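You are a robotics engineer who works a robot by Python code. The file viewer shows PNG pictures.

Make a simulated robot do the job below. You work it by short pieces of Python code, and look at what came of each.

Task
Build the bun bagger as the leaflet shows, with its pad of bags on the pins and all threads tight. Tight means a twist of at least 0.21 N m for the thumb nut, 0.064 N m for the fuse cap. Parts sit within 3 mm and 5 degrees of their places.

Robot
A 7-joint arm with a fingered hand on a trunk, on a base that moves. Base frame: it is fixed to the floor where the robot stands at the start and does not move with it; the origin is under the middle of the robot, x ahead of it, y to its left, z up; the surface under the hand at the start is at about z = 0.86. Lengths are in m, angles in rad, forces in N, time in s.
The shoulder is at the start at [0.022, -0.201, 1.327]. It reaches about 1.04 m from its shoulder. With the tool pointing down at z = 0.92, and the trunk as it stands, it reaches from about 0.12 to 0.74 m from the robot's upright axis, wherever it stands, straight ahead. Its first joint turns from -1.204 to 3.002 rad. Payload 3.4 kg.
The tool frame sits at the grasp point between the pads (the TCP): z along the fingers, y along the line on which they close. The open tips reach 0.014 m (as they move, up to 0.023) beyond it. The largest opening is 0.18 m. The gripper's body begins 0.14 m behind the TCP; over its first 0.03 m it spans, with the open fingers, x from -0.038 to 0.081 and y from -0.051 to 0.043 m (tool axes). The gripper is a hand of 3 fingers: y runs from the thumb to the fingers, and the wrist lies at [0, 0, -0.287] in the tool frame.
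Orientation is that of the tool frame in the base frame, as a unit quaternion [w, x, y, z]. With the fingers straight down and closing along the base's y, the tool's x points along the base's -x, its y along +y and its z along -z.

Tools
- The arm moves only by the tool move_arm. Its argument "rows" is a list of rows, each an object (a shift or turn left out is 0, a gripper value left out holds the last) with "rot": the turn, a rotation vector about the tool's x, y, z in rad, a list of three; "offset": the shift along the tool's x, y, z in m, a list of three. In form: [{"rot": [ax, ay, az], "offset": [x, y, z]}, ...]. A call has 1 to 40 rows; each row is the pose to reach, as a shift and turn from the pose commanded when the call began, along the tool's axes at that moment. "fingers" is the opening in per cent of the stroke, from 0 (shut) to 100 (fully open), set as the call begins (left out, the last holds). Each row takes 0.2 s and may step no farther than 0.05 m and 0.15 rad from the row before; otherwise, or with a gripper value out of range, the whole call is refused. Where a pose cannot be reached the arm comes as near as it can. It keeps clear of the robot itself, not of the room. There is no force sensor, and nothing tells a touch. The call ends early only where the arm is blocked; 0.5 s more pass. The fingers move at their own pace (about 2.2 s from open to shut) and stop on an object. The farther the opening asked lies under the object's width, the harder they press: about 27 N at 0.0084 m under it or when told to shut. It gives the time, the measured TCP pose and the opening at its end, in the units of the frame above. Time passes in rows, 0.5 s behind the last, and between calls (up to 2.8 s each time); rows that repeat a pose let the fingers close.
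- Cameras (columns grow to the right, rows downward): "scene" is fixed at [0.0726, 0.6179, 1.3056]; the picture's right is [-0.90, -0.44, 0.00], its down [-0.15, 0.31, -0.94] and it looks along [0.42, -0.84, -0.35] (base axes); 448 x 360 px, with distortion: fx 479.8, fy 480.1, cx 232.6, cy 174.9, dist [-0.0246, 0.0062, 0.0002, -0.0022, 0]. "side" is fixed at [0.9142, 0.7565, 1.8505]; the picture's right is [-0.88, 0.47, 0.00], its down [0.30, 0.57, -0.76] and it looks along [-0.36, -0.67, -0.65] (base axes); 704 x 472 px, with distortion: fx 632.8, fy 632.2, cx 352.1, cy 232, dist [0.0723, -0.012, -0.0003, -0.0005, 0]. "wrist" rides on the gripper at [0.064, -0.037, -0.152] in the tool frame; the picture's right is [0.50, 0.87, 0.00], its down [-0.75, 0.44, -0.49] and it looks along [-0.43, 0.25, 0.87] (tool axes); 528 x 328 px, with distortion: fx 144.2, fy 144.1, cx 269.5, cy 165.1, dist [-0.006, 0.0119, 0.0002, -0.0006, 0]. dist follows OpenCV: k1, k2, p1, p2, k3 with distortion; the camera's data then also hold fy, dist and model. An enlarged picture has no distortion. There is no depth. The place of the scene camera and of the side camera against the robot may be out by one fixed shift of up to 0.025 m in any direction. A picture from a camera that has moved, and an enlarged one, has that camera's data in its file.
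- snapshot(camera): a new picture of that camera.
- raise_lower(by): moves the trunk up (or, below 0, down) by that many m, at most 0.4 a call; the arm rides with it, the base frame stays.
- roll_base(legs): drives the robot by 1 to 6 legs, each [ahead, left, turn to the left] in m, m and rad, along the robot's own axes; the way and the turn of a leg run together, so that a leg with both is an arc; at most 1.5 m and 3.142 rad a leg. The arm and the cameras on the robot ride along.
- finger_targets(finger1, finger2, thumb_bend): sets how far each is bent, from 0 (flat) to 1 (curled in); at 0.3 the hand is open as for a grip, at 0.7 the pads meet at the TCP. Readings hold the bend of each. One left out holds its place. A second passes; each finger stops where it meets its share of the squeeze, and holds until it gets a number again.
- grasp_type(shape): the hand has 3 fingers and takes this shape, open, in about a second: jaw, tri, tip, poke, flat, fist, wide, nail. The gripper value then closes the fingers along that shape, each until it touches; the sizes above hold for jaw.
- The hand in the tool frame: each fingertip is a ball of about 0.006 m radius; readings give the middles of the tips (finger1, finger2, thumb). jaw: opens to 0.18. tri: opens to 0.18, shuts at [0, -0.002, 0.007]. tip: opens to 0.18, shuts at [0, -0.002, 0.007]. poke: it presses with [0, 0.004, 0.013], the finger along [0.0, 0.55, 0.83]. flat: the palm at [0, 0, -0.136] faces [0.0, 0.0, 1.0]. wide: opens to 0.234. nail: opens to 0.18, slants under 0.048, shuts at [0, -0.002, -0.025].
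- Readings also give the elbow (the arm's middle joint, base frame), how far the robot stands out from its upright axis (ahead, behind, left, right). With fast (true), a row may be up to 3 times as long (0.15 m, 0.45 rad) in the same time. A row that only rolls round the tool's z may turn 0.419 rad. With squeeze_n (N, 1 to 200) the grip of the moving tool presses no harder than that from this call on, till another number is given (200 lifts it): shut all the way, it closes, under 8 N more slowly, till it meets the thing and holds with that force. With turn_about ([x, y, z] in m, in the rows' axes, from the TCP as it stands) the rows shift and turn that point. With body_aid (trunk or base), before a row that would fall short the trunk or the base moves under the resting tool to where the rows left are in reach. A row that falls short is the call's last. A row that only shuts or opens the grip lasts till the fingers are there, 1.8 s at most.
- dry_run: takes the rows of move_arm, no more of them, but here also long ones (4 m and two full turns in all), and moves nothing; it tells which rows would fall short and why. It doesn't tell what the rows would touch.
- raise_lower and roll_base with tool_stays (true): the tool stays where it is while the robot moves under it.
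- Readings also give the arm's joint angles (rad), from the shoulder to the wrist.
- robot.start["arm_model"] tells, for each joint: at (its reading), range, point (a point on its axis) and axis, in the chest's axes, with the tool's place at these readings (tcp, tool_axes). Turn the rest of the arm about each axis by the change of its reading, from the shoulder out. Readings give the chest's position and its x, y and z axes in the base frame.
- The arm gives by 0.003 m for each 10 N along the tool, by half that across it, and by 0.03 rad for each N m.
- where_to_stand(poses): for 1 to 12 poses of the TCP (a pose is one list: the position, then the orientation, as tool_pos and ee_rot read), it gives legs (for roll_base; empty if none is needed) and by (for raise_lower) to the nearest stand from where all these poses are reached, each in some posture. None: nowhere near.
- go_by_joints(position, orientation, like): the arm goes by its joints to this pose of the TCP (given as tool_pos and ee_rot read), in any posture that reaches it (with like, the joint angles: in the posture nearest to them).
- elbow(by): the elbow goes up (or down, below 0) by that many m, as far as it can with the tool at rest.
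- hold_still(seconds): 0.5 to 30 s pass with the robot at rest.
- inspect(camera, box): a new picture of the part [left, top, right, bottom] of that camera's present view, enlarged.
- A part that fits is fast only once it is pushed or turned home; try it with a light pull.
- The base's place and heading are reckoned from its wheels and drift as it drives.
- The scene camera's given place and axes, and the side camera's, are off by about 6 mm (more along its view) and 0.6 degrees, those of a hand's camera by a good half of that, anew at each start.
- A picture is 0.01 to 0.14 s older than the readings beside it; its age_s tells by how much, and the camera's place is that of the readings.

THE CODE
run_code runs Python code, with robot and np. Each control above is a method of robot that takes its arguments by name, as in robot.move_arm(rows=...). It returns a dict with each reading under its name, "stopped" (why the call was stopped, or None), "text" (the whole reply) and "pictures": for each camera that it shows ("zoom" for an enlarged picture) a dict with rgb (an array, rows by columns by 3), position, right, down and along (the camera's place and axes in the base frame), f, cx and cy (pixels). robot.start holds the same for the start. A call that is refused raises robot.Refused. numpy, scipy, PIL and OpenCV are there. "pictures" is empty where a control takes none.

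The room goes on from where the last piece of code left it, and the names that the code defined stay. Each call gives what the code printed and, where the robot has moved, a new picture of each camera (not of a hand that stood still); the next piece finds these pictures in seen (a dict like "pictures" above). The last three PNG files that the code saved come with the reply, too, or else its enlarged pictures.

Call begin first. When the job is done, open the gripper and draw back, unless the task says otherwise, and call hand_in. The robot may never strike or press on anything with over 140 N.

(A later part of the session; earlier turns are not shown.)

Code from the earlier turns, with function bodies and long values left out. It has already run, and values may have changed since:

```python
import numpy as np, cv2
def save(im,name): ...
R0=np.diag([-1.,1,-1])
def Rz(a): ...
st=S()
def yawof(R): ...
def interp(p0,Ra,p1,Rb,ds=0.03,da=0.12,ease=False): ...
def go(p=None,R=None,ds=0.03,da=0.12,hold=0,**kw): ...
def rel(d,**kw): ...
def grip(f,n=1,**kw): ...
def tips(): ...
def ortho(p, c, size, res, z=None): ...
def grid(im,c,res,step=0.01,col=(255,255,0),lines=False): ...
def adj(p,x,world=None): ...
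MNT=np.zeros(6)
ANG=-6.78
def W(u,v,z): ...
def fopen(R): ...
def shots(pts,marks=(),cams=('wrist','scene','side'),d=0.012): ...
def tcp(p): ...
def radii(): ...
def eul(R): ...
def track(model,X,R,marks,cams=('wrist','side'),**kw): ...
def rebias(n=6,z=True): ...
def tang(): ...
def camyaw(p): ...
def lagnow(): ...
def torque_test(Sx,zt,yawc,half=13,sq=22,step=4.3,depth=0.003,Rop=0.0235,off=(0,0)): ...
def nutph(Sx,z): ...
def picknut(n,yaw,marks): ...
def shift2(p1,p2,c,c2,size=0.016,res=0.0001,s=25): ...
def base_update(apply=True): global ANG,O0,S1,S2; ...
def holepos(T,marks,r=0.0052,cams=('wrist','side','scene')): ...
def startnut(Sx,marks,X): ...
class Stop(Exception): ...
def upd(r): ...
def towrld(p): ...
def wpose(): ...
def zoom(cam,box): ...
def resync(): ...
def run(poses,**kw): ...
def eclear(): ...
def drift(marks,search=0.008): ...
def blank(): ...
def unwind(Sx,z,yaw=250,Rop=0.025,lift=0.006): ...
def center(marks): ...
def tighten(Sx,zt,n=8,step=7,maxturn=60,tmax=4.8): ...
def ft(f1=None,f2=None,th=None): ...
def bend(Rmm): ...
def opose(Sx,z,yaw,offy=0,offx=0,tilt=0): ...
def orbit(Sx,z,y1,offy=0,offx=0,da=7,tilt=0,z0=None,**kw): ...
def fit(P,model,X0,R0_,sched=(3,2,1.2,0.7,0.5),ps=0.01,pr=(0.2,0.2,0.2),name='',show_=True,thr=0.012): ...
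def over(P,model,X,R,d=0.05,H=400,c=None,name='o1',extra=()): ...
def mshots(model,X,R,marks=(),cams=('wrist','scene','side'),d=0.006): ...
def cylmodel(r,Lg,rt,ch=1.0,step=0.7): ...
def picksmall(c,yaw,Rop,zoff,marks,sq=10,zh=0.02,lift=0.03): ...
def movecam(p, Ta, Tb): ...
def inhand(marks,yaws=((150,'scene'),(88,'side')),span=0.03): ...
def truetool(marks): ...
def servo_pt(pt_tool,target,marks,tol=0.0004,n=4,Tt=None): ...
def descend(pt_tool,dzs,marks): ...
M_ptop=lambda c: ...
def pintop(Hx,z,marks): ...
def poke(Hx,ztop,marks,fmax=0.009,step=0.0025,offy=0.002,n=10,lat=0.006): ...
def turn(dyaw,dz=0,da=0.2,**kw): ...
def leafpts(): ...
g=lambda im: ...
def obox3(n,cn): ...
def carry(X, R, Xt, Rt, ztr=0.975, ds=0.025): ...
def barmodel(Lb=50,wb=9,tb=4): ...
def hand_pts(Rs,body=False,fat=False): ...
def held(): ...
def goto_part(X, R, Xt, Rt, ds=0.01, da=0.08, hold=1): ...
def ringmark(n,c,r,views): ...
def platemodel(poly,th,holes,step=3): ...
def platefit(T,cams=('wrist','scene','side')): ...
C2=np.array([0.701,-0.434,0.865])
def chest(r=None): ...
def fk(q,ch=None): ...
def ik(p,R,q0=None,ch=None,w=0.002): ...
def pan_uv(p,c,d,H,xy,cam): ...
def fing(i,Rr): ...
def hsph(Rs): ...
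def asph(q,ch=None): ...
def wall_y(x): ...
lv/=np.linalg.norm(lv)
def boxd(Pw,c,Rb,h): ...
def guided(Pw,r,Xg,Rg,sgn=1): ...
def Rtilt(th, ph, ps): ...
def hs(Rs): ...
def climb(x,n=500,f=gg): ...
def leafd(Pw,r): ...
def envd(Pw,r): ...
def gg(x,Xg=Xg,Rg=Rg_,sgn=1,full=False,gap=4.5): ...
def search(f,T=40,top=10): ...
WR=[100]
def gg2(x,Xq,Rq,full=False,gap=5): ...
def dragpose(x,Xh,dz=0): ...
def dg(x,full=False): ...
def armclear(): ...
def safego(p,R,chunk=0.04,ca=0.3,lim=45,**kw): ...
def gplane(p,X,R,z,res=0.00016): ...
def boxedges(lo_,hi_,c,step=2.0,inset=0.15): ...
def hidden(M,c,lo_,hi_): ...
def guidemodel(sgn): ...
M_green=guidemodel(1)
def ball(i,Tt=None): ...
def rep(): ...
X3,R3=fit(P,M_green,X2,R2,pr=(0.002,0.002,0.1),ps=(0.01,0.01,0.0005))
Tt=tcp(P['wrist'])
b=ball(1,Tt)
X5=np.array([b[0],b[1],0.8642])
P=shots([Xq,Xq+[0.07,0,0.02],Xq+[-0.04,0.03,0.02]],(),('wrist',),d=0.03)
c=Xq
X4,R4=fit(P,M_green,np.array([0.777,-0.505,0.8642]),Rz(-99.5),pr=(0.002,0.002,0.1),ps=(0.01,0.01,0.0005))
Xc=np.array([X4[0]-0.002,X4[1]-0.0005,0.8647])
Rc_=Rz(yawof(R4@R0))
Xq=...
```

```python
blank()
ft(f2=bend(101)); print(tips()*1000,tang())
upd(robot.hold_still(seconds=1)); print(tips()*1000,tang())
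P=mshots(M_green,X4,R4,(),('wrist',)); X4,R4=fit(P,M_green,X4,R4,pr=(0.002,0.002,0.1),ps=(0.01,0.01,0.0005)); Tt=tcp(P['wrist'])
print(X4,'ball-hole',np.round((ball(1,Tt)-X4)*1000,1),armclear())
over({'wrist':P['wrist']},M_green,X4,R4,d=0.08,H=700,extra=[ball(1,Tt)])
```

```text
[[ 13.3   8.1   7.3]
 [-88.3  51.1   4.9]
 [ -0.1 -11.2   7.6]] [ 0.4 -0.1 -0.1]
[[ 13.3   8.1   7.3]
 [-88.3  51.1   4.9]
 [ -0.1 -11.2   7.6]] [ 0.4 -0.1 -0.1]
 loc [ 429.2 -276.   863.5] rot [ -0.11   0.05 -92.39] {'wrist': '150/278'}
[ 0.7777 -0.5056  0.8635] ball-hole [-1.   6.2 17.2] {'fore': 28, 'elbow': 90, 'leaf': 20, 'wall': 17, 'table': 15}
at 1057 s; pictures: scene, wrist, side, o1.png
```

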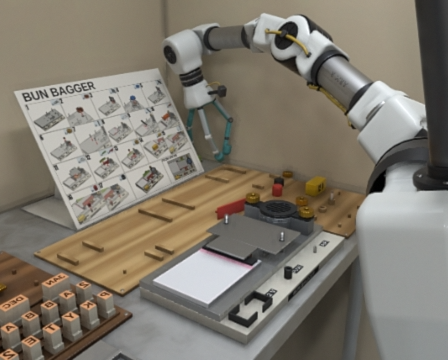

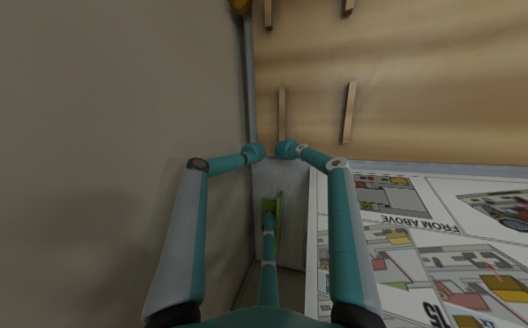

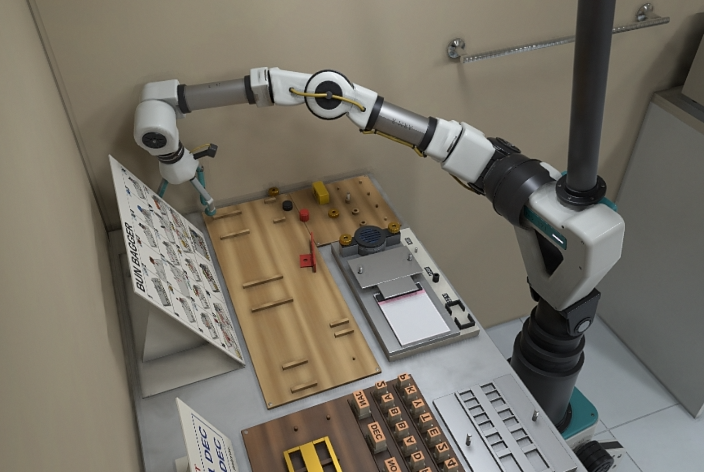

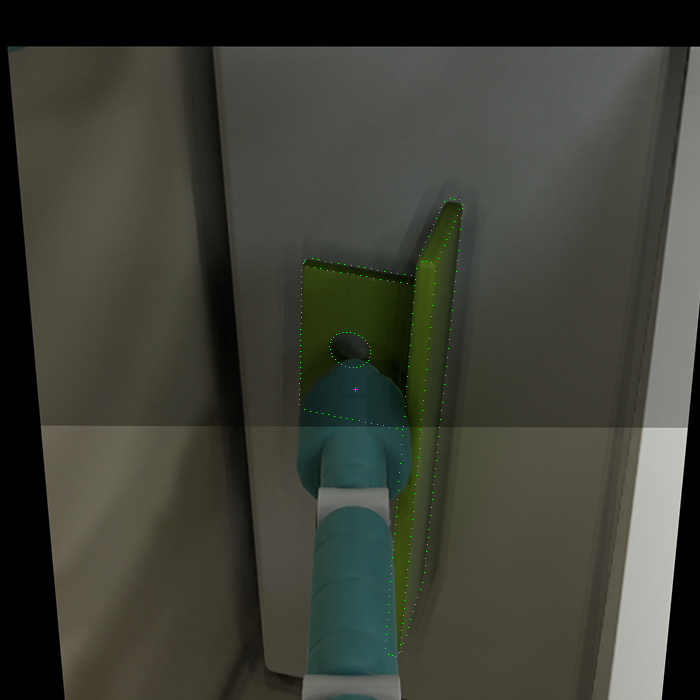

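```python
blank()
t0_=tips()[1].copy(); X2=X4.copy()
rel(X4+[0,0,0.008]-ball(1,Tt),ds=0.004,hold=1)
P=mshots(M_green,X4,R4,(),('wrist',)); X4,R4=fit(P,M_green,X4,R4,pr=(0.002,0.002,0.1),ps=(0.01,0.01,0.0005)); Tt=tcp(P['wrist']); d=X4+[0,0,0.003]-ball(1,Tt); print(np.round(d*1000,1),armclear())
p1=st.p+d; dv=np.array([-0.984,0.177,0]); p2=p1+dv*0.047; Rq=st.R.copy()
run(interp(st.p,Rq,p1,Rq,0.002,0.1)+[(p1,Rq)]+interp(p1,Rq,p2,Rq,0.005,0.1)+[(p2,Rq)]+interp(p2,Rq,p2+[0,0,0.03],Rq,0.006,0.1)+[(p2+[0,0,0.03],Rq)])
print(tips()*1000,tang(),armclear())
Xq=X4+dv*0.046; P=shots([Xq,Xq+[0.07,0,0.02],Xq+[-0.04,0.03,0.02]],(),('wrist',),d=0.03)
c=Xq; save(np.hstack([grid(ortho(P['wrist'],c+[0.01,0,0],(0.16,0.14),0.00022,z),c+[0.01,0,0],0.00022,0.02) for z in (0.8645,0.888)]),'o1')
```

```text
loc [ 428.9 -277.   863.2] rot [ -0.13   0.08 -92.38] {'wrist': '157/279'}
[-0.6  0.1 -4.8] {'fore': 21, 'elbow': 89, 'leaf': 23, 'wall': 12, 'table': 7}
[[ 13.3   8.1   7.3]
 [-88.3  49.5   4.7]
 [ -0.1 -11.2   7.6]] [ 0.4  1.3 -0.1] {'fore': 24, 'elbow': 62, 'leaf': 40, 'wall': 12, 'table': 31}
at 1062 s; pictures: scene, wrist, side, o1.png
```

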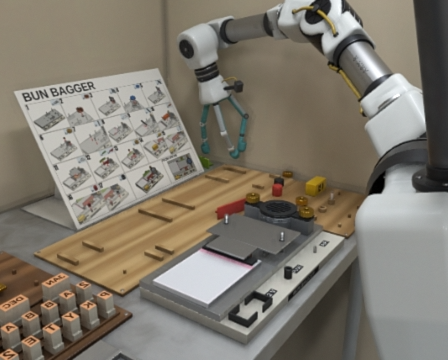

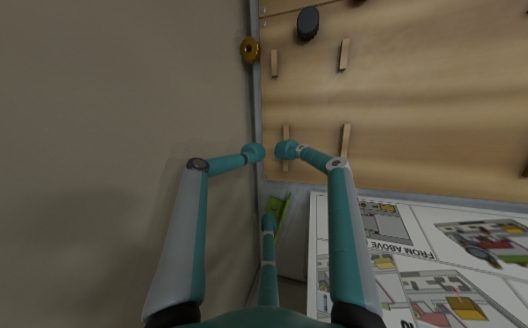

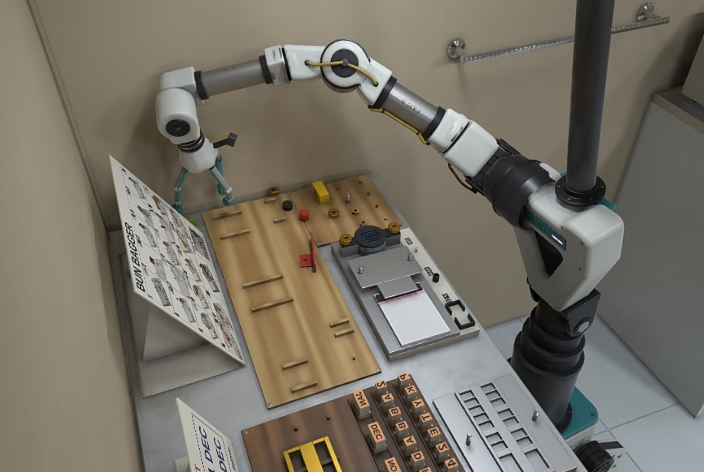

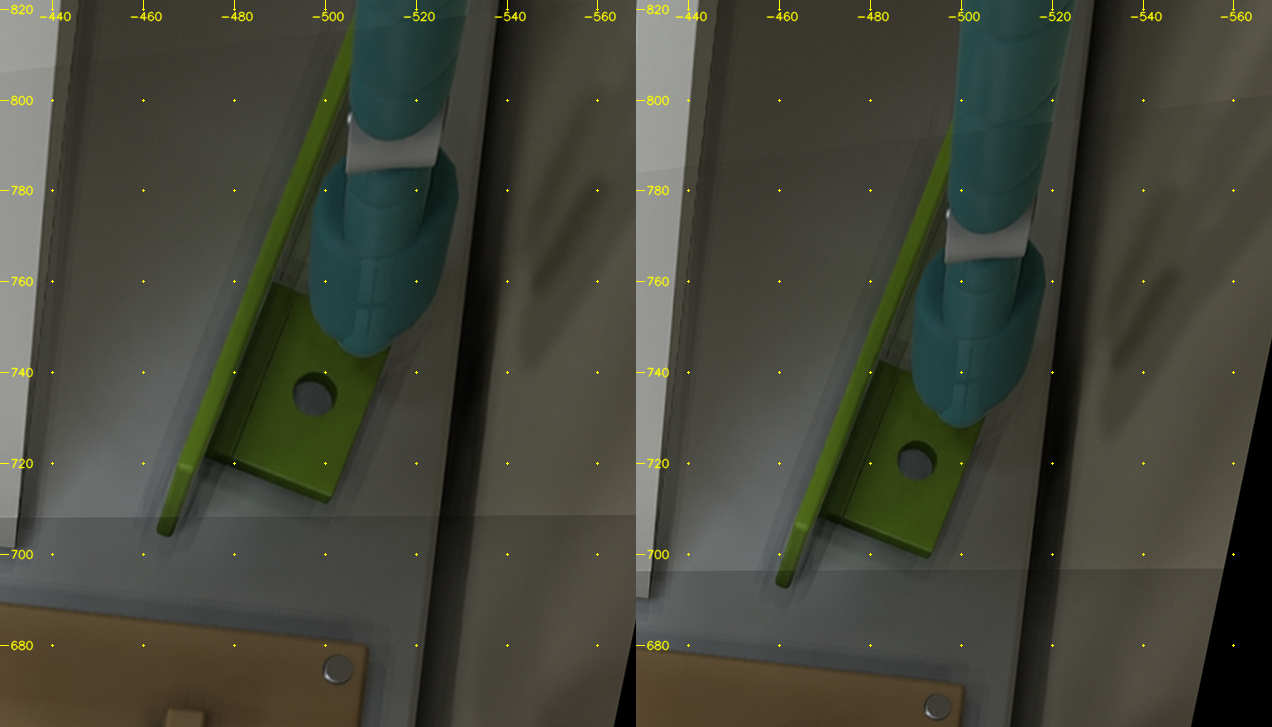

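```python
blank()
X4,R4=fit(P,M_green,np.array([0.735,-0.4975,0.8642]),Rz(-111),pr=(0.002,0.002,0.1),ps=(0.01,0.01,0.0005)); print(X4,yawof(R4@R0))
Xc=np.array([X4[0]-0.0015,X4[1],0.8647]); Rc_=Rz(yawof(R4@R0))
lo=np.array([0,-130,-130,-33,8,-5,8]); hi=np.array([60,20,230,15,19,5,45])
for Xq in (Xc,Xc+[-0.014,0.003,0]):
    print(Xq); b2=search(lambda x,full=False:gg2(x,np.array(Xq),Rc_,full=full),16,5)
    lo[2],hi[2]=-60,10; print(' yaw near -20'); b3=search(lambda x,full=False:gg2(x,np.array(Xq),Rc_,full=full),10,3); lo[2],hi[2]=-130,230
```

```text
loc [ 386.5 -274.   863.8] rot [   0.03    0.01 -103.85] {'wrist': '126/232'}
[ 0.7357 -0.498   0.8638] -111.38578383301838
[ 0.7342 -0.498   0.8647]
7.6 [ 30. -20. 210. -31.  19.  -5.  17.] {'leaf': 8, 'wall': 22, 'table': 25, 'guide': 18, 'wrist': 8} [17. 14.  6.] [-0.36  0.99 -0.63]
7.5 [ 20. -26. 208. -30.  19.  -4.  28.] {'leaf': 8, 'wall': 23, 'table': 31, 'guide': 22, 'wrist': 8} [28. 13.  7.] [-0.34  0.98 -0.65]
7.4 [ 23. -23. 206. -32.  19.  -5.  38.] {'leaf': 7, 'wall': 24, 'table': 26, 'guide': 22, 'wrist': 8} [38. 14.  5.] [-0.29  0.97 -0.68]
7.4 [ 15. -34. 208. -29.  19.  -3.  19.] {'leaf': 7, 'wall': 23, 'table': 34, 'guide': 12, 'wrist': 8} [19. 12.  8.] [-0.33  0.98 -0.65]
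7.4 [ 11. -43. 206. -30.  19.  -4.  20.] {'leaf': 7, 'wall': 23, 'table': 36, 'guide': 13, 'wrist': 8} [20. 13.  7.] [-0.31  0.98 -0.67]
 yaw near -20
6.4 [   9. -111.  -27.  -17.   19.    4.   38.] {'leaf': 6, 'wall': 13, 'table': 31, 'guide': 22, 'wrist': 7} [22. 32.  4.] [-0.58 -0.41  0.98]
6.3 [  9. -94. -27. -16.  19.   5.  39.] {'leaf': 6, 'wall': 12, 'table': 29, 'guide': 22, 'wrist': 6} [23. 32.  4.] [-0.57 -0.42  0.99]
6.1 [   8. -109.  -30.  -24.   19.    0.   34.] {'leaf': 6, 'wall': 16, 'table': 32, 'guide': 19, 'wrist': 6} [14. 34.  8.] [-0.62 -0.36  0.98]
[ 0.7202 -0.495   0.8647]
13.1 [ 10. -54. 199. -31.  19.  -3.  39.] {'leaf': 13, 'wall': 29, 'table': 14, 'guide': 16, 'wrist': 13} [39. 13.  7.] [-0.19  0.94 -0.75]
13.0 [  9. -65. 199. -30.  19.  -3.  44.] {'leaf': 13, 'wall': 29, 'table': 14, 'guide': 15, 'wrist': 14} [44. 12.  8.] [-0.18  0.94 -0.75]
13.0 [ 13. -43. 198. -31.  19.  -3.  36.] {'leaf': 13, 'wall': 29, 'table': 13, 'guide': 13, 'wrist': 13} [36. 13.  7.] [-0.18  0.94 -0.76]
12.9 [ 12. -47. 199. -30.  19.  -3.  38.] {'leaf': 13, 'wall': 29, 'table': 13, 'guide': 14, 'wrist': 14} [38. 12.  8.] [-0.19  0.94 -0.75]
12.7 [  8. -99. 199. -30.  18.  -3.  45.] {'leaf': 13, 'wall': 29, 'table': 13, 'guide': 14, 'wrist': 13} [45. 12.  8.] [-0.18  0.93 -0.76]
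 yaw near -20
11.5 [  9. -67. -37. -27.  19.  -1.  34.] {'leaf': 11, 'wall': 22, 'table': 13, 'guide': 12, 'wrist': 12} [10. 34. 10.] [-0.71 -0.25  0.96]
10.7 [ 23. -27. -51. -30.  19.   0.  30.] {'leaf': 11, 'wall': 30, 'table': 11, 'guide': 12, 'wrist': 12} [10. 30.  9.] [-0.86 -0.01  0.87]
10.2 [ 11. -56. -34. -18.  19.   2.  37.] {'leaf': 10, 'wall': 18, 'table': 15, 'guide': 11, 'wrist': 11} [16. 37.  7.] [-0.66 -0.31  0.97]
at 1062 s; pictures: none, as the robot has not moved
```

```python
blank()
ft(f2=bend(101)); Tt=truetool(()) if False else tcp(adj(wpose(),MNT))
rel(X4+[0,0,0.009]-ball(1,Tt),ds=0.005,hold=1)
P=mshots(M_green,X4,R4,(),('wrist',)); X4,R4=fit(P,M_green,X4,R4,pr=(0.002,0.002,0.1),ps=(0.01,0.01,0.0005)); Tt=tcp(P['wrist']); d=X4+[0,0,0.003]-ball(1,Tt); print(np.round(d*1000,1),armclear())
p1=st.p+d; dv=np.array([-0.98,0.2,0]); p2=p1+dv*0.018; Rq=st.R.copy()
run(interp(st.p,Rq,p1,Rq,0.002,0.1)+[(p1,Rq)]+interp(p1,Rq,p2,Rq,0.004,0.1)+[(p2,Rq)]+interp(p2,Rq,p2+[0,0,0.04],Rq,0.006,0.1)+[(p2+[0,0,0.04],Rq)])
print(tips()*1000,tang(),armclear())
Xq=X4+dv*0.015; P=shots([Xq,Xq+[0.07,0,0.02],Xq+[-0.04,0.03,0.02]],(),('wrist',),d=0.03)
X4,R4=fit(P,M_green,Xq,Rz(-3)@R4,sched=(5,3,2,1.2,0.7),pr=(0.002,0.002,0.1),ps=(0.01,0.01,0.0005)); print(X4,yawof(R4@R0))
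over({'wrist':P['wrist']},M_green,X4,R4,d=0.08,H=700)
```

```text
loc [ 386.1 -274.6  863.3] rot [   0.1    -0.   -103.76] {'wrist': '88/232'}
[-0.4  0.3 -5.8] {'fore': 25, 'elbow': 63, 'leaf': 31, 'wall': 15, 'table': 6}
[[ 13.3   8.1   7.3]
 [-86.4  49.8   6.3]
 [ -0.1 -11.2   7.6]] [ 0.4  0.1 -0.1] {'fore': 27, 'elbow': 59, 'leaf': 42, 'wall': 16, 'table': 41}
 loc [ 373.7 -273.7  863.3] rot [   0.08   -0.04 -111.1 ] {'wrist': '135/269'}
[ 0.723  -0.496   0.8633] -118.63880549112332
at 1069 s; pictures: scene, wrist, side, o1.png
```

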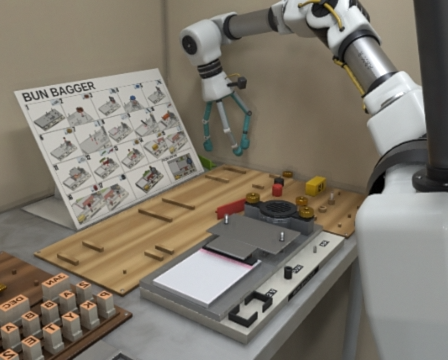

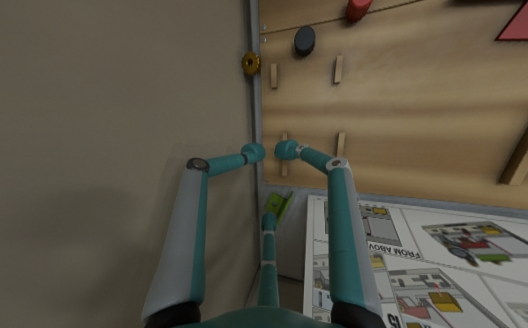

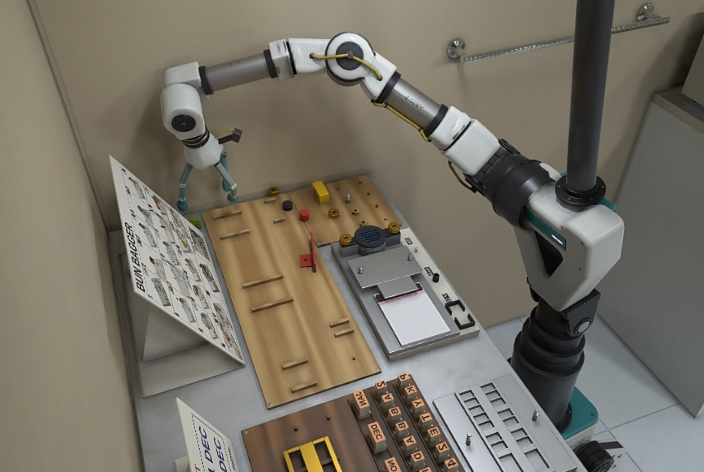

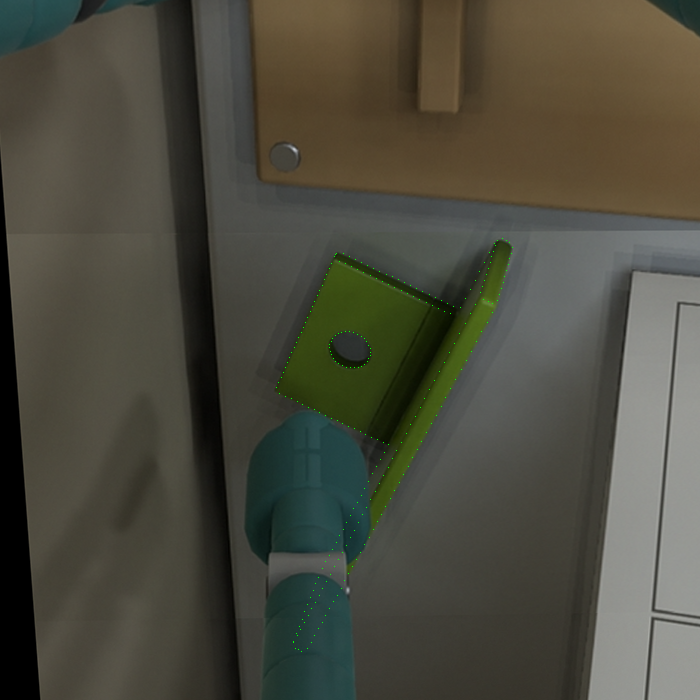

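```python
blank()
Xc=np.array([X4[0]-0.001,X4[1],0.8647]); Rc_=Rz(yawof(R4@R0))
def gg3(x,full=False):
    o=gg2(x,Xc,Rc_,full=True); pen=40*np.maximum(0,0.45-np.abs(o[6])).sum()+0.08*abs(x[3]); return (o[0]-pen,*o[1:]) if full else o[0]-pen
lo=np.array([0,-130,-45,-25,8,-2,8]); hi=np.array([40,20,-10,15,18,2,45]); b3=search(gg3,15,6)
xg=b3[0][1]; o=gg3(xg,True); print(np.round(o[7],1))
for dz in (0,0.01,0.02,0.035,0.06):
    H=hs(o[5]); Pw=o[2]+[0,0,dz]+H[:,:3]@o[3].T/1000; print(dz,{k:round(v) for k,v in envd(Pw,H[:,3]/1000).items()},round((guided(Pw,H[:,3]/1000,Xc,Rc_)*1000).min(),1))
q,e=ik(o[2],o[3]); A_=asph(q); print(q,e,envd(A_[:15,:3],A_[:15,3]),envd(A_[15:,:3],A_[15:,3]))
```

```text
5.6 [   9. -120.  -31.  -18.   18.    2.   33.] {'leaf': 7, 'wall': 17, 'table': 18, 'guide': 23, 'wrist': 8} [20. 23.  7.] [-0.53 -0.46  0.99]
5.5 [   8. -113.  -31.  -19.   18.    2.   17.] {'leaf': 7, 'wall': 17, 'table': 18, 'guide': 23, 'wrist': 7} [19. 22.  7.] [-0.53 -0.46  0.99]
5.5 [  8. -92. -30. -17.  18.   2.  31.] {'leaf': 7, 'wall': 16, 'table': 16, 'guide': 23, 'wrist': 8} [21. 22.  7.] [-0.51 -0.48  0.99]
5.5 [  8. -97. -30. -18.  18.   2.  27.] {'leaf': 7, 'wall': 16, 'table': 16, 'guide': 23, 'wrist': 7} [20. 21.  7.] [-0.51 -0.48  0.99]
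5.5 [  8. -84. -29. -17.  18.   2.  42.] {'leaf': 7, 'wall': 15, 'table': 9, 'guide': 22, 'wrist': 7} [21. 21.  7.] [-0.5  -0.49  0.99]
5.4 [   8. -114.  -29.  -14.   18.    2.   30.] {'leaf': 7, 'wall': 14, 'table': 18, 'guide': 22, 'wrist': 7} [21. 21.  7.] [-0.5  -0.49  0.99]
[[-28.5 -35.   16.5]
 [-28.5   2.   16.4]
 [-11.5 -18.5  19. ]]
0 {'leaf': 7, 'wall': 17, 'table': 5} 5.1
0.01 {'leaf': 8, 'wall': 17, 'table': 15} 5.4
0.02 {'leaf': 8, 'wall': 17, 'table': 25} 10.6
0.035 {'leaf': 9, 'wall': 17, 'table': 40} 23.4
0.06 {'leaf': 10, 'wall': 17, 'table': 65} 47.3
[-0.7716  2.4339  0.2543  0.6812 -0.7438  1.4543  1.7359] 2.5629224027182196e-05 {'leaf': np.float64(114.054844743355), 'wall': np.float64(2.3272521947251197), 'table': np.float64(273.6424660999008)} {'leaf': np.float64(372.1368427517909), 'wall': np.float64(68.08263210508825), 'table': np.float64(252.4144709979996)}
at 1069 s; pictures: none, as the robot has not moved
```

```python
blank()
WR[0]=106
for th0,ps0,ps1 in ((15,-80,-35),(25,-80,-35),(15,170,230)):
    lo=np.array([th0,-130,ps0,-31,8,-3,8]); hi=np.array([60,20,ps1,15,18.5,3,45]); b3=search(lambda x,full=False:gg2(x,Xc,Rc_,full=full),10,2)
    o=gg2(b3[0][1],Xc,Rc_,True); q,e=ik(o[2],o[3]); A_=asph(q); print('   ',q,round(e,4),round(envd(A_[:15,:3],A_[:15,3])['wall']),round(envd(A_[15:,:3],A_[15:,3])['wall']),np.round(o[7],1).tolist())
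    if th0==15 and ps0<0: xg2=b3[0][1]
```

```text
6.1 [ 15. -36. -37. -27.  18.  -2.  45.] {'leaf': 6, 'wall': 23, 'table': 14, 'guide': 23, 'wrist': 6} [10. 45. 11.] [-0.62 -0.37  0.99]
6.1 [ 15. -37. -37. -26.  18.  -2.  39.] {'leaf': 6, 'wall': 23, 'table': 14, 'guide': 22, 'wrist': 6} [11. 39. 10.] [-0.61 -0.38  0.99]
    [-0.431   2.2411  0.2026  1.1797 -0.9847  1.0854  2.0781] 0.0 4 9 [[-28.5, -35.0, 16.2], [-38.8, 13.3, 28.7], [-11.5, -28.8, 18.5]]
5.7 [ 25. -24. -37. -27.  18.  -2.  27.] {'leaf': 6, 'wall': 23, 'table': 10, 'guide': 22, 'wrist': 6} [11. 27. 11.] [-0.63 -0.36  0.99]
5.7 [ 26. -24. -36. -27.  18.  -2.  27.] {'leaf': 6, 'wall': 22, 'table': 10, 'guide': 23, 'wrist': 6} [10. 27. 11.] [-0.61 -0.38  0.99]
    [-0.2551  2.1285  0.1346  1.3876 -1.1765  0.8967  2.221 ] 0.0 -2 -20 [[-28.5, -35.0, 15.3], [-31.4, -5.2, 29.2], [-11.5, -28.8, 17.5]]
6.9 [ 15. -36. 201. -29.  18.  -3.  30.] {'leaf': 7, 'wall': 29, 'table': 17, 'guide': 23, 'wrist': 7} [30. 12.  9.] [-0.34  0.98 -0.64]
6.8 [ 19. -30. 202. -29.  18.  -3.  18.] {'leaf': 7, 'wall': 29, 'table': 16, 'guide': 10, 'wrist': 7} [18. 12.  9.] [-0.35  0.99 -0.64]
    [-0.2809  2.5456 -0.5994  1.6714  0.4926  0.3946  2.982 ] 0.0994 -20 70 [[-33.3, -1.4, 25.4], [-11.5, -30.7, 18.4], [-28.5, -35.0, 16.6]]
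at 1069 s; pictures: none, as the robot has not moved
```

```python
blank()
WR[0]=101
lo=np.array([0,-130,-33,-27,15,-2.8,8]); hi=np.array([40,20,-25,15,18.5,-2.7,9]); b3=search(gg3,8,3)
xg=b3[0][1]; o=gg3(xg,True); print(np.round(o[7],1),o[5])
pG,RG=o[2],o[3]
for dz in (0,0.02,0.04):
    H=hs(np.array([20,20,20.])); Pw=pG+[0,0,dz]+H[:,:3]@RG.T/1000; print(dz,{k:round(v) for k,v in envd(Pw,H[:,3]/1000).items()},round((guided(Pw,H[:,3]/1000,Xc,Rc_)*1000).min(),1))
rel([-0.015,0.012,0.012]); grip(fopen(0.020),n=8); print(radii(),armclear())
safego(pG+[-0.035,0.004,0.045],RG,chunk=0.02,ca=0.1,ds=0.01); rel([0,0,0],hold=1)
P=shots([Xc,Xc+[0.07,0,0.02],Xc+[-0.04,0.03,0.02],C2],(),('wrist',),d=0.03)
X4,R4=fit(P,M_green,X4,R4,pr=(0.002,0.002,0.1),ps=(0.01,0.01,0.0005)); Tt=tcp(P['wrist']); print(X4,yawof(R4@R0),np.round((Tt[0]-st.p)*1000,1))
over({'wrist':P['wrist']},M_green,X4,R4,d=0.08,H=700,extra=[C2,C2+lv*0.03,C2+lv*0.06,C2+lv*0.09])
```

```text
4.3 [ 10. -49. -31. -22.  18.  -3.   9.] {'leaf': 6, 'wall': 18, 'table': 16, 'guide': 22, 'wrist': 6} [11. 13. 11.] [-0.53 -0.46  1.  ]
4.3 [  8. -61. -32. -23.  18.  -3.   8.] {'leaf': 6, 'wall': 19, 'table': 17, 'guide': 22, 'wrist': 6} [11. 13. 11.] [-0.54 -0.46  1.  ]
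4.3 [  7. -75. -32. -22.  18.  -3.   9.] {'leaf': 6, 'wall': 19, 'table': 18, 'guide': 22, 'wrist': 6} [11. 13. 11.] [-0.54 -0.45  0.99]
[[-28.5 -31.2  16.7]
 [-28.5 -11.1  19.9]
 [-11.5 -22.7  19.1]] [20.1999 23.3441 16.2438]
0 {'leaf': 6, 'wall': 17, 'table': 4} 3.5
0.02 {'leaf': 7, 'wall': 17, 'table': 24} 10.2
0.04 {'leaf': 11, 'wall': 17, 'table': 44} 27.6
(array([20.5, 20.3, 19.7]), array([6.8, 7.3, 7.4])) {'fore': 36, 'elbow': 55, 'leaf': 79, 'wall': 23, 'table': 60}
{'fore': 7, 'elbow': 60, 'leaf': 27, 'wall': 18, 'table': 47} [-0.318, 2.491, -0.192, 1.206, -0.545, 1.091, 1.763]
 loc [ 373.8 -273.5  862.8] rot [   0.13   -0.   -111.03] {'wrist': '116/269'}
[ 0.7232 -0.4959  0.8628] -118.56266954124695 [ 2.2  0.8 -0.4]
at 1083 s; pictures: scene, wrist, side, o1.png
```

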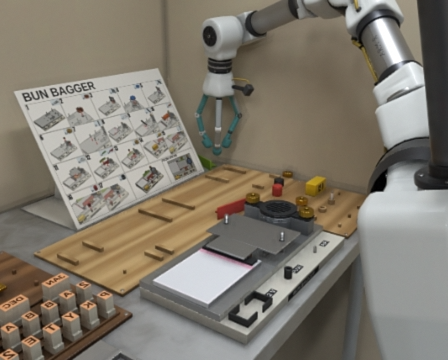

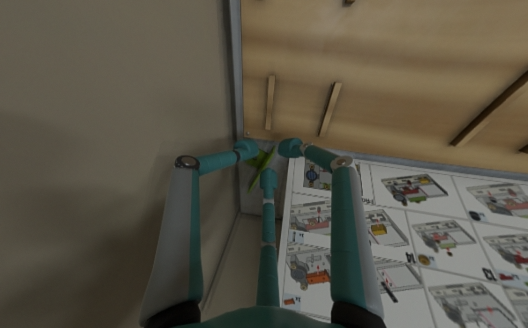

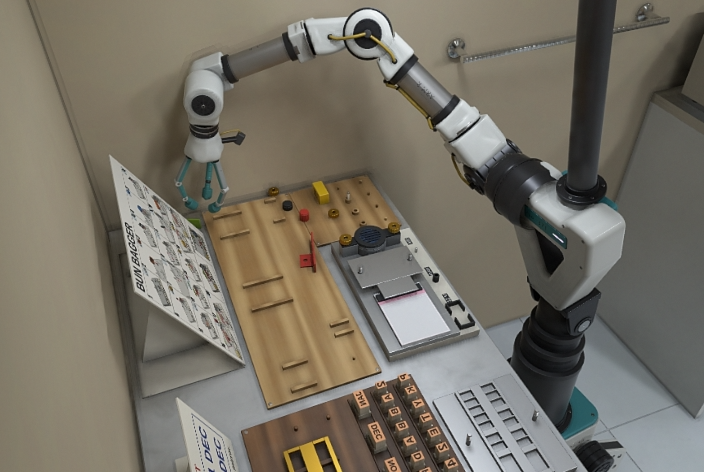

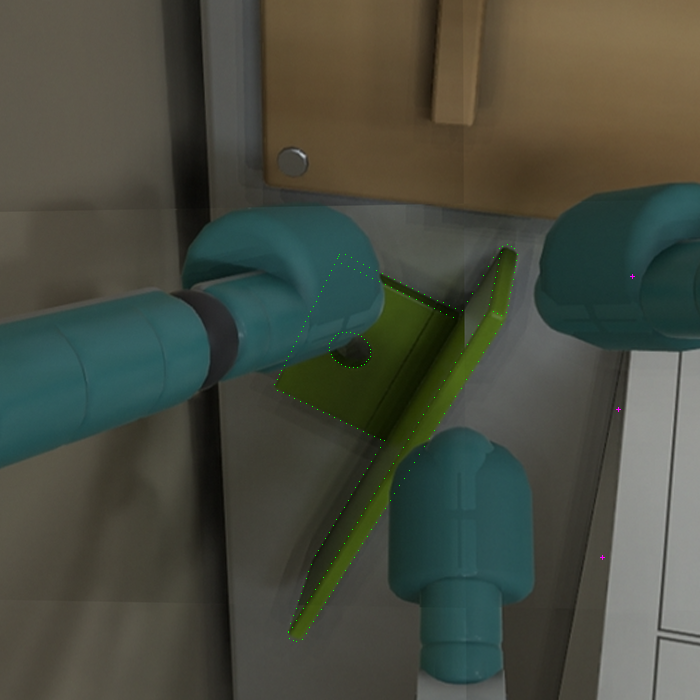

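```python
blank()
e=Tt[0]-st.p; tgt=pG-Xc+X4*[1,1,0]+[0,0,0.8635]-e
safego(tgt+[-0.006,0,0.022],RG,chunk=0.02,ds=0.008)
safego(tgt,RG,chunk=0.012,ds=0.004); rel([0,0,0],hold=1)
P=mshots(M_green,X4,R4,(),('wrist',)); X5,R5=fit(P,M_green,X4,R4,pr=(0.002,0.002,0.1),ps=(0.01,0.01,0.0005)); Tt=tcp(P['wrist'])
print([np.round(R5.T@(ball(i,Tt)-X5)*1000,1) for i in range(3)],np.round((st.mp-st.p)*1000,1),tang())
over({'wrist':P['wrist']},M_green,X5,R5,d=0.07,H=600,extra=[ball(i,Tt) for i in range(3)])
```

```text
too near {'fore': 5, 'elbow': 51, 'leaf': 17, 'wall': 16, 'table': 35}
Traceback (most recent call last):
  File "code150", line 3, in <module>
    safego(tgt+[-0.006,0,0.022],RG,chunk=0.02,ds=0.008)
    ~~~~~~^^^^^^^^^^^^^^^^^^^^^^^^^^^^^^^^^^^^^^^^^^^^^
  File "code134", line 10, in safego
    if a['elbow']<20 or min(a['fore'],a['wall'],a['leaf'])<6: print('too near',a); raise Stop('near')
                                                                                   ^^^^^^^^^^^^^^^^^^
Stop: near
at 1084 s; pictures: scene, wrist, side
```

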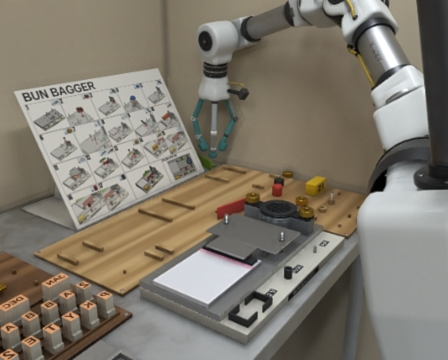

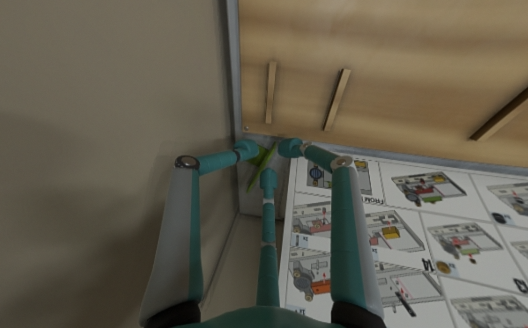

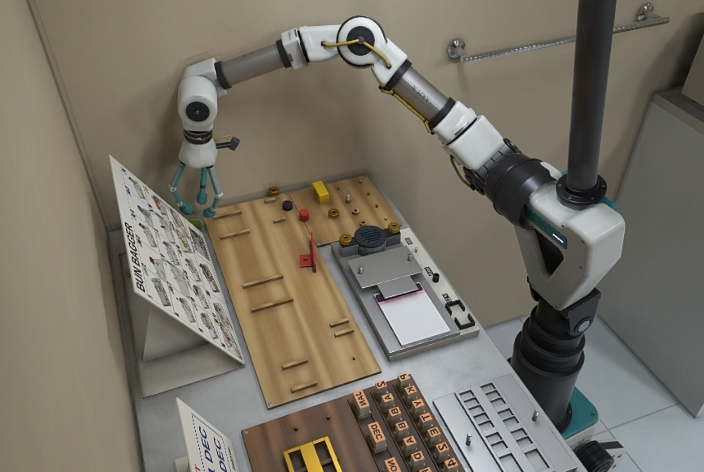

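```python
blank()
print('fk-meas',np.round((fk(st.r['joint angles'])[0]-st.mp)*1000,1),'to go',np.round((tgt-st.p)*1000,1))
def safego(p,R,chunk=0.04,ca=0.3,lim=45,fl=6,**kw):
    for pi,Ri in interp(st.p,st.R,np.array(p,float),R,chunk,ca):
        if armclear()['elbow']<lim+15: upd(robot.elbow(by=0.05))
        go(pi,Ri,**kw); kw.pop('fingers',None); a=armclear()
        if a['elbow']<20 or a['fore']<fl or min(a['wall'],a['leaf'])<4: print('too near',a); raise Stop('near')
    y=yawof(st.R); st.yaw=y+360*round((st.yaw-y)/360); print(a,st.r['joint angles'],np.round((st.mp-st.p)*1000,1))
safego(tgt+[-0.004,0,0.02],RG,chunk=0.02,ds=0.008,fl=0)
safego(tgt,RG,chunk=0.012,ds=0.004,fl=0); rel([0,0,0],hold=1)
P=mshots(M_green,X4,R4,(),('wrist',)); X5,R5=fit(P,M_green,X4,R4,pr=(0.002,0.002,0.1),ps=(0.01,0.01,0.0005)); Tt=tcp(P['wrist'])
print([np.round(R5.T@(ball(i,Tt)-X5)*1000,1) for i in range(3)],np.round((st.mp-st.p)*1000,1),tang())
over({'wrist':P['wrist']},M_green,X5,R5,d=0.07,H=600,extra=[ball(i,Tt) for i in range(3)])
```

```text
fk-meas [-2.3  3.9  4. ] to go [ 20.   -2.3 -33.9]
{'fore': 6, 'elbow': 59, 'leaf': 11, 'wall': 16, 'table': 24} [-0.445, 2.464, -0.096, 1.091, -0.564, 1.107, 1.766] [-1.3  0.6  3.2]
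{'fore': 6, 'elbow': 62, 'leaf': 6, 'wall': 17, 'table': 5} [-0.492, 2.473, -0.112, 1.093, -0.529, 1.059, 1.756] [0.4 0.7 1.6]
 loc [ 373.5 -273.1  862.2] rot [   0.18    0.06 -110.95] {'wrist': '143/268'}
[array([-32.9, -39.8,  16.3]), array([-31.5,  -4.5,  21.6]), array([ -2.8, -23.2,  20.3])] [0.3 0.8 2.1] [-0.5  0.5 -0.2]
at 1090 s; pictures: scene, wrist, side, o1.png
```

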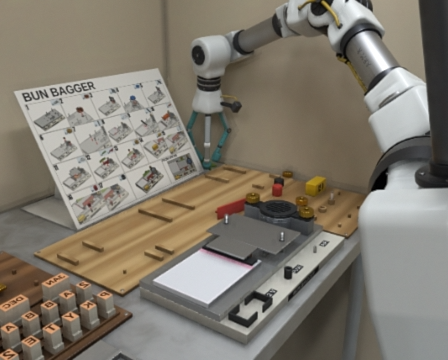

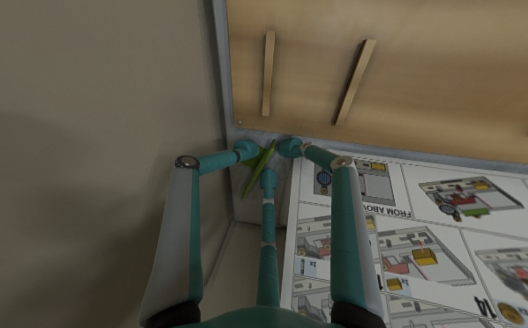

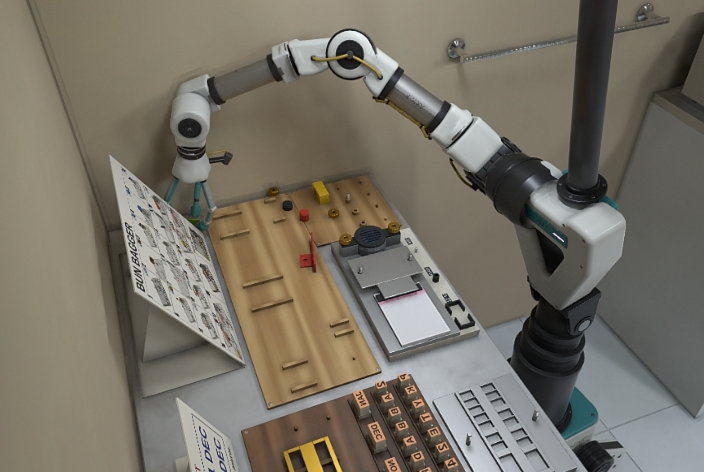

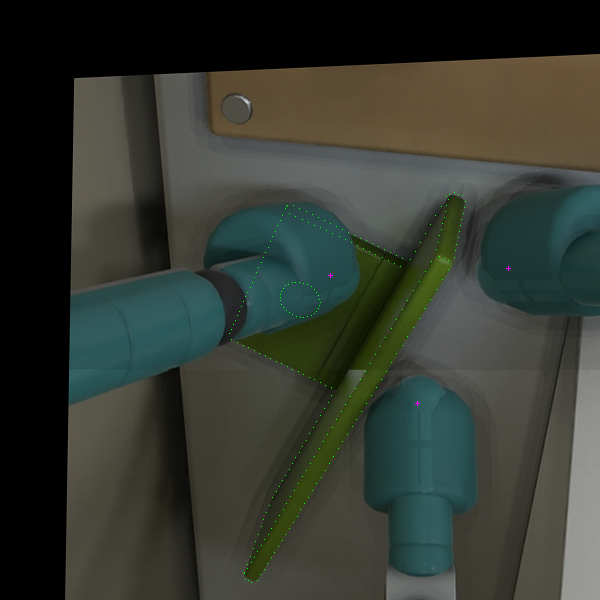

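```python
blank()
rel([0,0,-0.002],hold=1); grip(0,n=8,squeeze_n=12); print(radii(),tang(),np.round((st.mp-st.p)*1000,1))
rel([-0.002,0,0.02],ds=0.004,hold=1); print(radii(),tang(),armclear())
Xq=X5+[-0.002,0,0.02]; P=mshots(M_green,Xq,R5,(),('wrist',),d=0.015); X6,R6=fit(P,M_green,Xq,R5,sched=(5,3,2,1.2,0.7),pr=(0.1,0.1,0.1),ps=(0.005,0.005,0.003)); Tt=tcp(P['wrist'])
print([np.round(R6.T@(ball(i,Tt)-X6)*1000,1) for i in range(3)])
over({'wrist':P['wrist']},M_green,X6,R6,d=0.07,H=600,extra=[ball(i,Tt) for i in range(3)])
```

```text
(array([6.3, 4.5, 6.6]), array([6.1, 7.2, 6.7])) [ 0.2 -1.6  0.2] [-0.9  1.1  1.8]
(array([6.3, 4.5, 6.6]), array([6.1, 7.2, 6.7])) [ 0.2 -1.6  0.2] {'fore': 5, 'elbow': 45, 'leaf': 12, 'wall': 23, 'table': 30}
 loc [ 369.5 -271.9  881.6] rot [   0.94    2.23 -112.92] {'wrist': '148/268'}
[array([-25.5, -26.8,  17. ]), array([-25.6, -18.4,  17.6]), array([-15.6, -21.7,  18. ])]
at 1095 s; pictures: scene, wrist, side, o1.png
```

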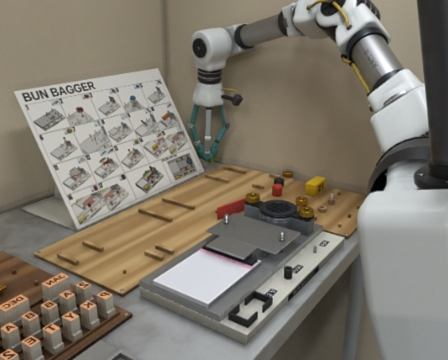

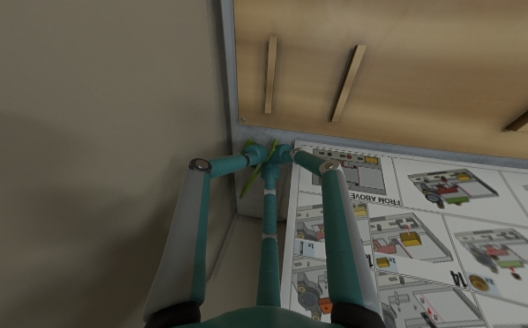

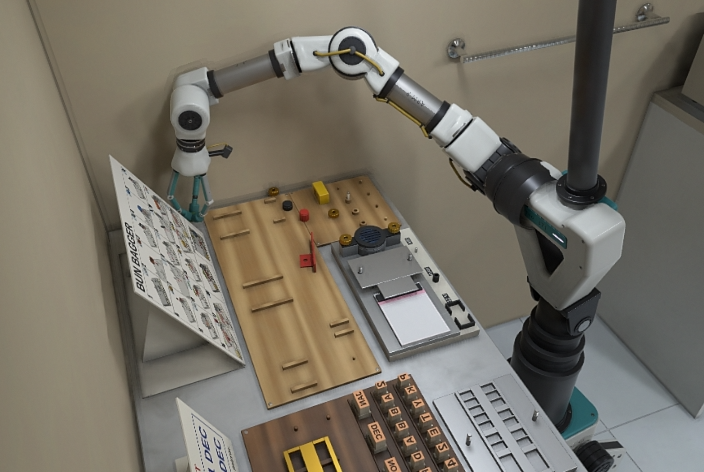

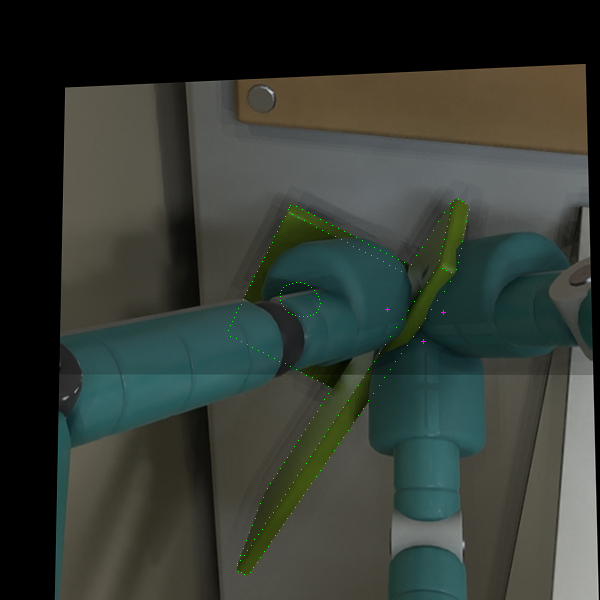

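```python
blank()
Xin=Tt[1].T@(X6-Tt[0]); Rin=Tt[1].T@R6
def held(): return st.mp+st.mR@Xin,st.mR@Rin
safego(st.p+[-0.05,0.016,0.02],st.R,chunk=0.02,ds=0.008,fl=0)
safego(st.p+[-0.05,0.05,0.025],st.R,chunk=0.035,ds=0.012,fl=0)
safego([0.60,-0.35,0.975],st.R,chunk=0.04,ds=0.015); print(radii(),tang())
r=robot.roll_base(legs=[[-0.035,0.155,0.0]]); upd(r); print(r['stopped'],r['robot x, y, heading'],r['elbow'],eclear())
resync()
for d in ([-0.02,0.02,0.0],[-0.02,0.02,0.0],[-0.01,0.01,0.0]):
    rel(d,ds=0.012,hold=2); print(np.round((st.mp-st.p)*1000,1),np.round(eul(st.mR@st.R.T@Rz(ANG)),2),eclear())
rebias(2)
mk=('red','nutA','cupA','N2','N1','S4','S3','fuseh')
drift(mk); center(mk); print(radii(),tang())
```

```text
{'fore': 16, 'elbow': 57, 'leaf': 46, 'wall': 33, 'table': 42} [-0.253, 2.482, -0.211, 1.311, -0.592, 1.051, 1.812] [-1.   1.1  0.9]
{'fore': 59, 'elbow': 53, 'leaf': 105, 'wall': 76, 'table': 66} [-0.052, 2.491, -0.218, 1.546, -0.71, 1.054, 1.967] [-2.2 -0.4  0.1]
{'fore': 95, 'elbow': 57, 'leaf': 129, 'wall': 125, 'table': 88} [-0.005, 2.508, -0.129, 1.627, -0.757, 1.107, 2.096] [-1.7  1.6  0.7]
(array([6.3, 4.6, 6.6]), array([6.1, 7.1, 6.7])) [ 0.2 -2.1  0.2]
None [-0.0002, 0.2566, 0.002] [0.187, -0.1791, 1.3625] 0.29667618295383225
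[-2.1 -2.5 -0.7] [-0.26 -0.03  0.07] 0.27208435712346724
[-0.2  2.5  2.7] [-0.36  0.09  0.06] 0.2654056259852876
[ 0.5 12.4  5.4] [-0.82  0.05  0.03] 0.25059898642407197
rebias [0.2 7.4 4.1]
wfix [ 0.3  3.5 -0.1 -0.9  0.6 -0.8] {'red': 0.03, 'nutA': 0.04, 'N1': 0.09, 'S3': 0.04}
wfix [ 0.   0.  -0.1 -0.4  0.3 -0. ] {'red': 0.02, 'nutA': 0.02, 'N1': 0.05, 'S3': 0.04}
drift [-0.001   0.0017  0.    ] 0.17197092251479973
tcp err [0.3 4.4 1.1]
(array([6.3, 4.6, 6.6]), array([6.1, 7.1, 6.7])) [ 0.2 -2.1  0.2]
at 1116 s; pictures: scene, wrist, side
```

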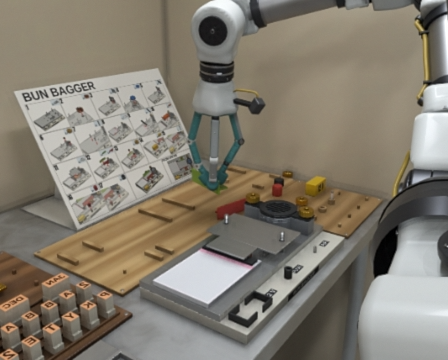

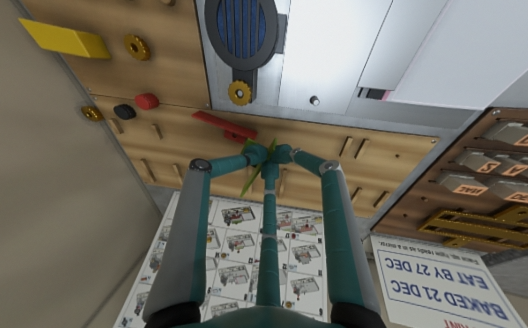

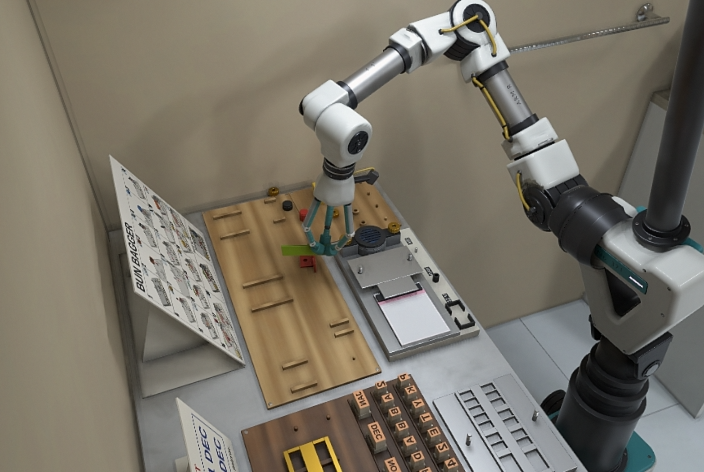

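```python
blank()
for d in ([0,0.01,0.0],[0,0.01,0.0]):
    rel(d,ds=0.012,hold=3); print(np.round((st.mp-st.p)*1000,1),np.round(eul(st.mR@st.R.T@Rz(ANG)),2),eclear())
X,R=held(); X,R,P=track(M_green,X,R,mk,cams=('wrist','scene','side'),sched=(4,3,2,1.2,0.7,0.5))
Tt=tcp(P['wrist']); Xin=Tt[1].T@(X-Tt[0]); Rin=Tt[1].T@R; print(np.round((Tt[0]-st.p)*1000,1)); st.p=Tt[0].copy(); st.log=[]
carry(X,R,W(58,90,955),Rz(ANG),ztr=st.p[2],ds=0.02)
X,R,P=track(M_green,W(58,90,955),Rz(ANG),mk,cams=('wrist','scene','side'),sched=(4,3,2,1.2,0.7,0.5)); print(st.yaw,radii(),np.round((st.mp-st.p)*1000,1))
over(P,M_green,X,R,d=0.075,H=520)
```

```text
[-0.2 -2.1 -0.1] [-0.82  0.05  0.03] 0.26004095723367016
[-1.7 -2.2 -0.7] [-0.82  0.05  0.03] 0.2578338123362136
wfix [-0.2 -1.4 -0.1 -0.1  0.   0.3] {'S3': 0.02}
 loc [129.7  32.6 944.7] rot [   1.35    3.04 -113.32] {'wrist': '105/268', 'scene': '71/223', 'side': '43/200'}
[ 0.4 -2.8 -2.6]
wfix [-0.7 -1.8  1.1  0.4  0.1 -4.2] {'red': 0.06, 'N2': 0.1, 'N1': 0.19, 'S4': 0.06, 'fuseh': 0.05}
 loc [ 56.9  89.5 953.5] rot [-2.49 -0.11  0.04] {'wrist': '131/268', 'scene': '56/193', 'side': '124/296'}
82.13649014474788 (array([6.3, 4.6, 6.6]), array([6.1, 7.1, 6.7])) [-0.9  1.1  1.7]
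at 1125 s; pictures: scene, wrist, side, o1.png
```

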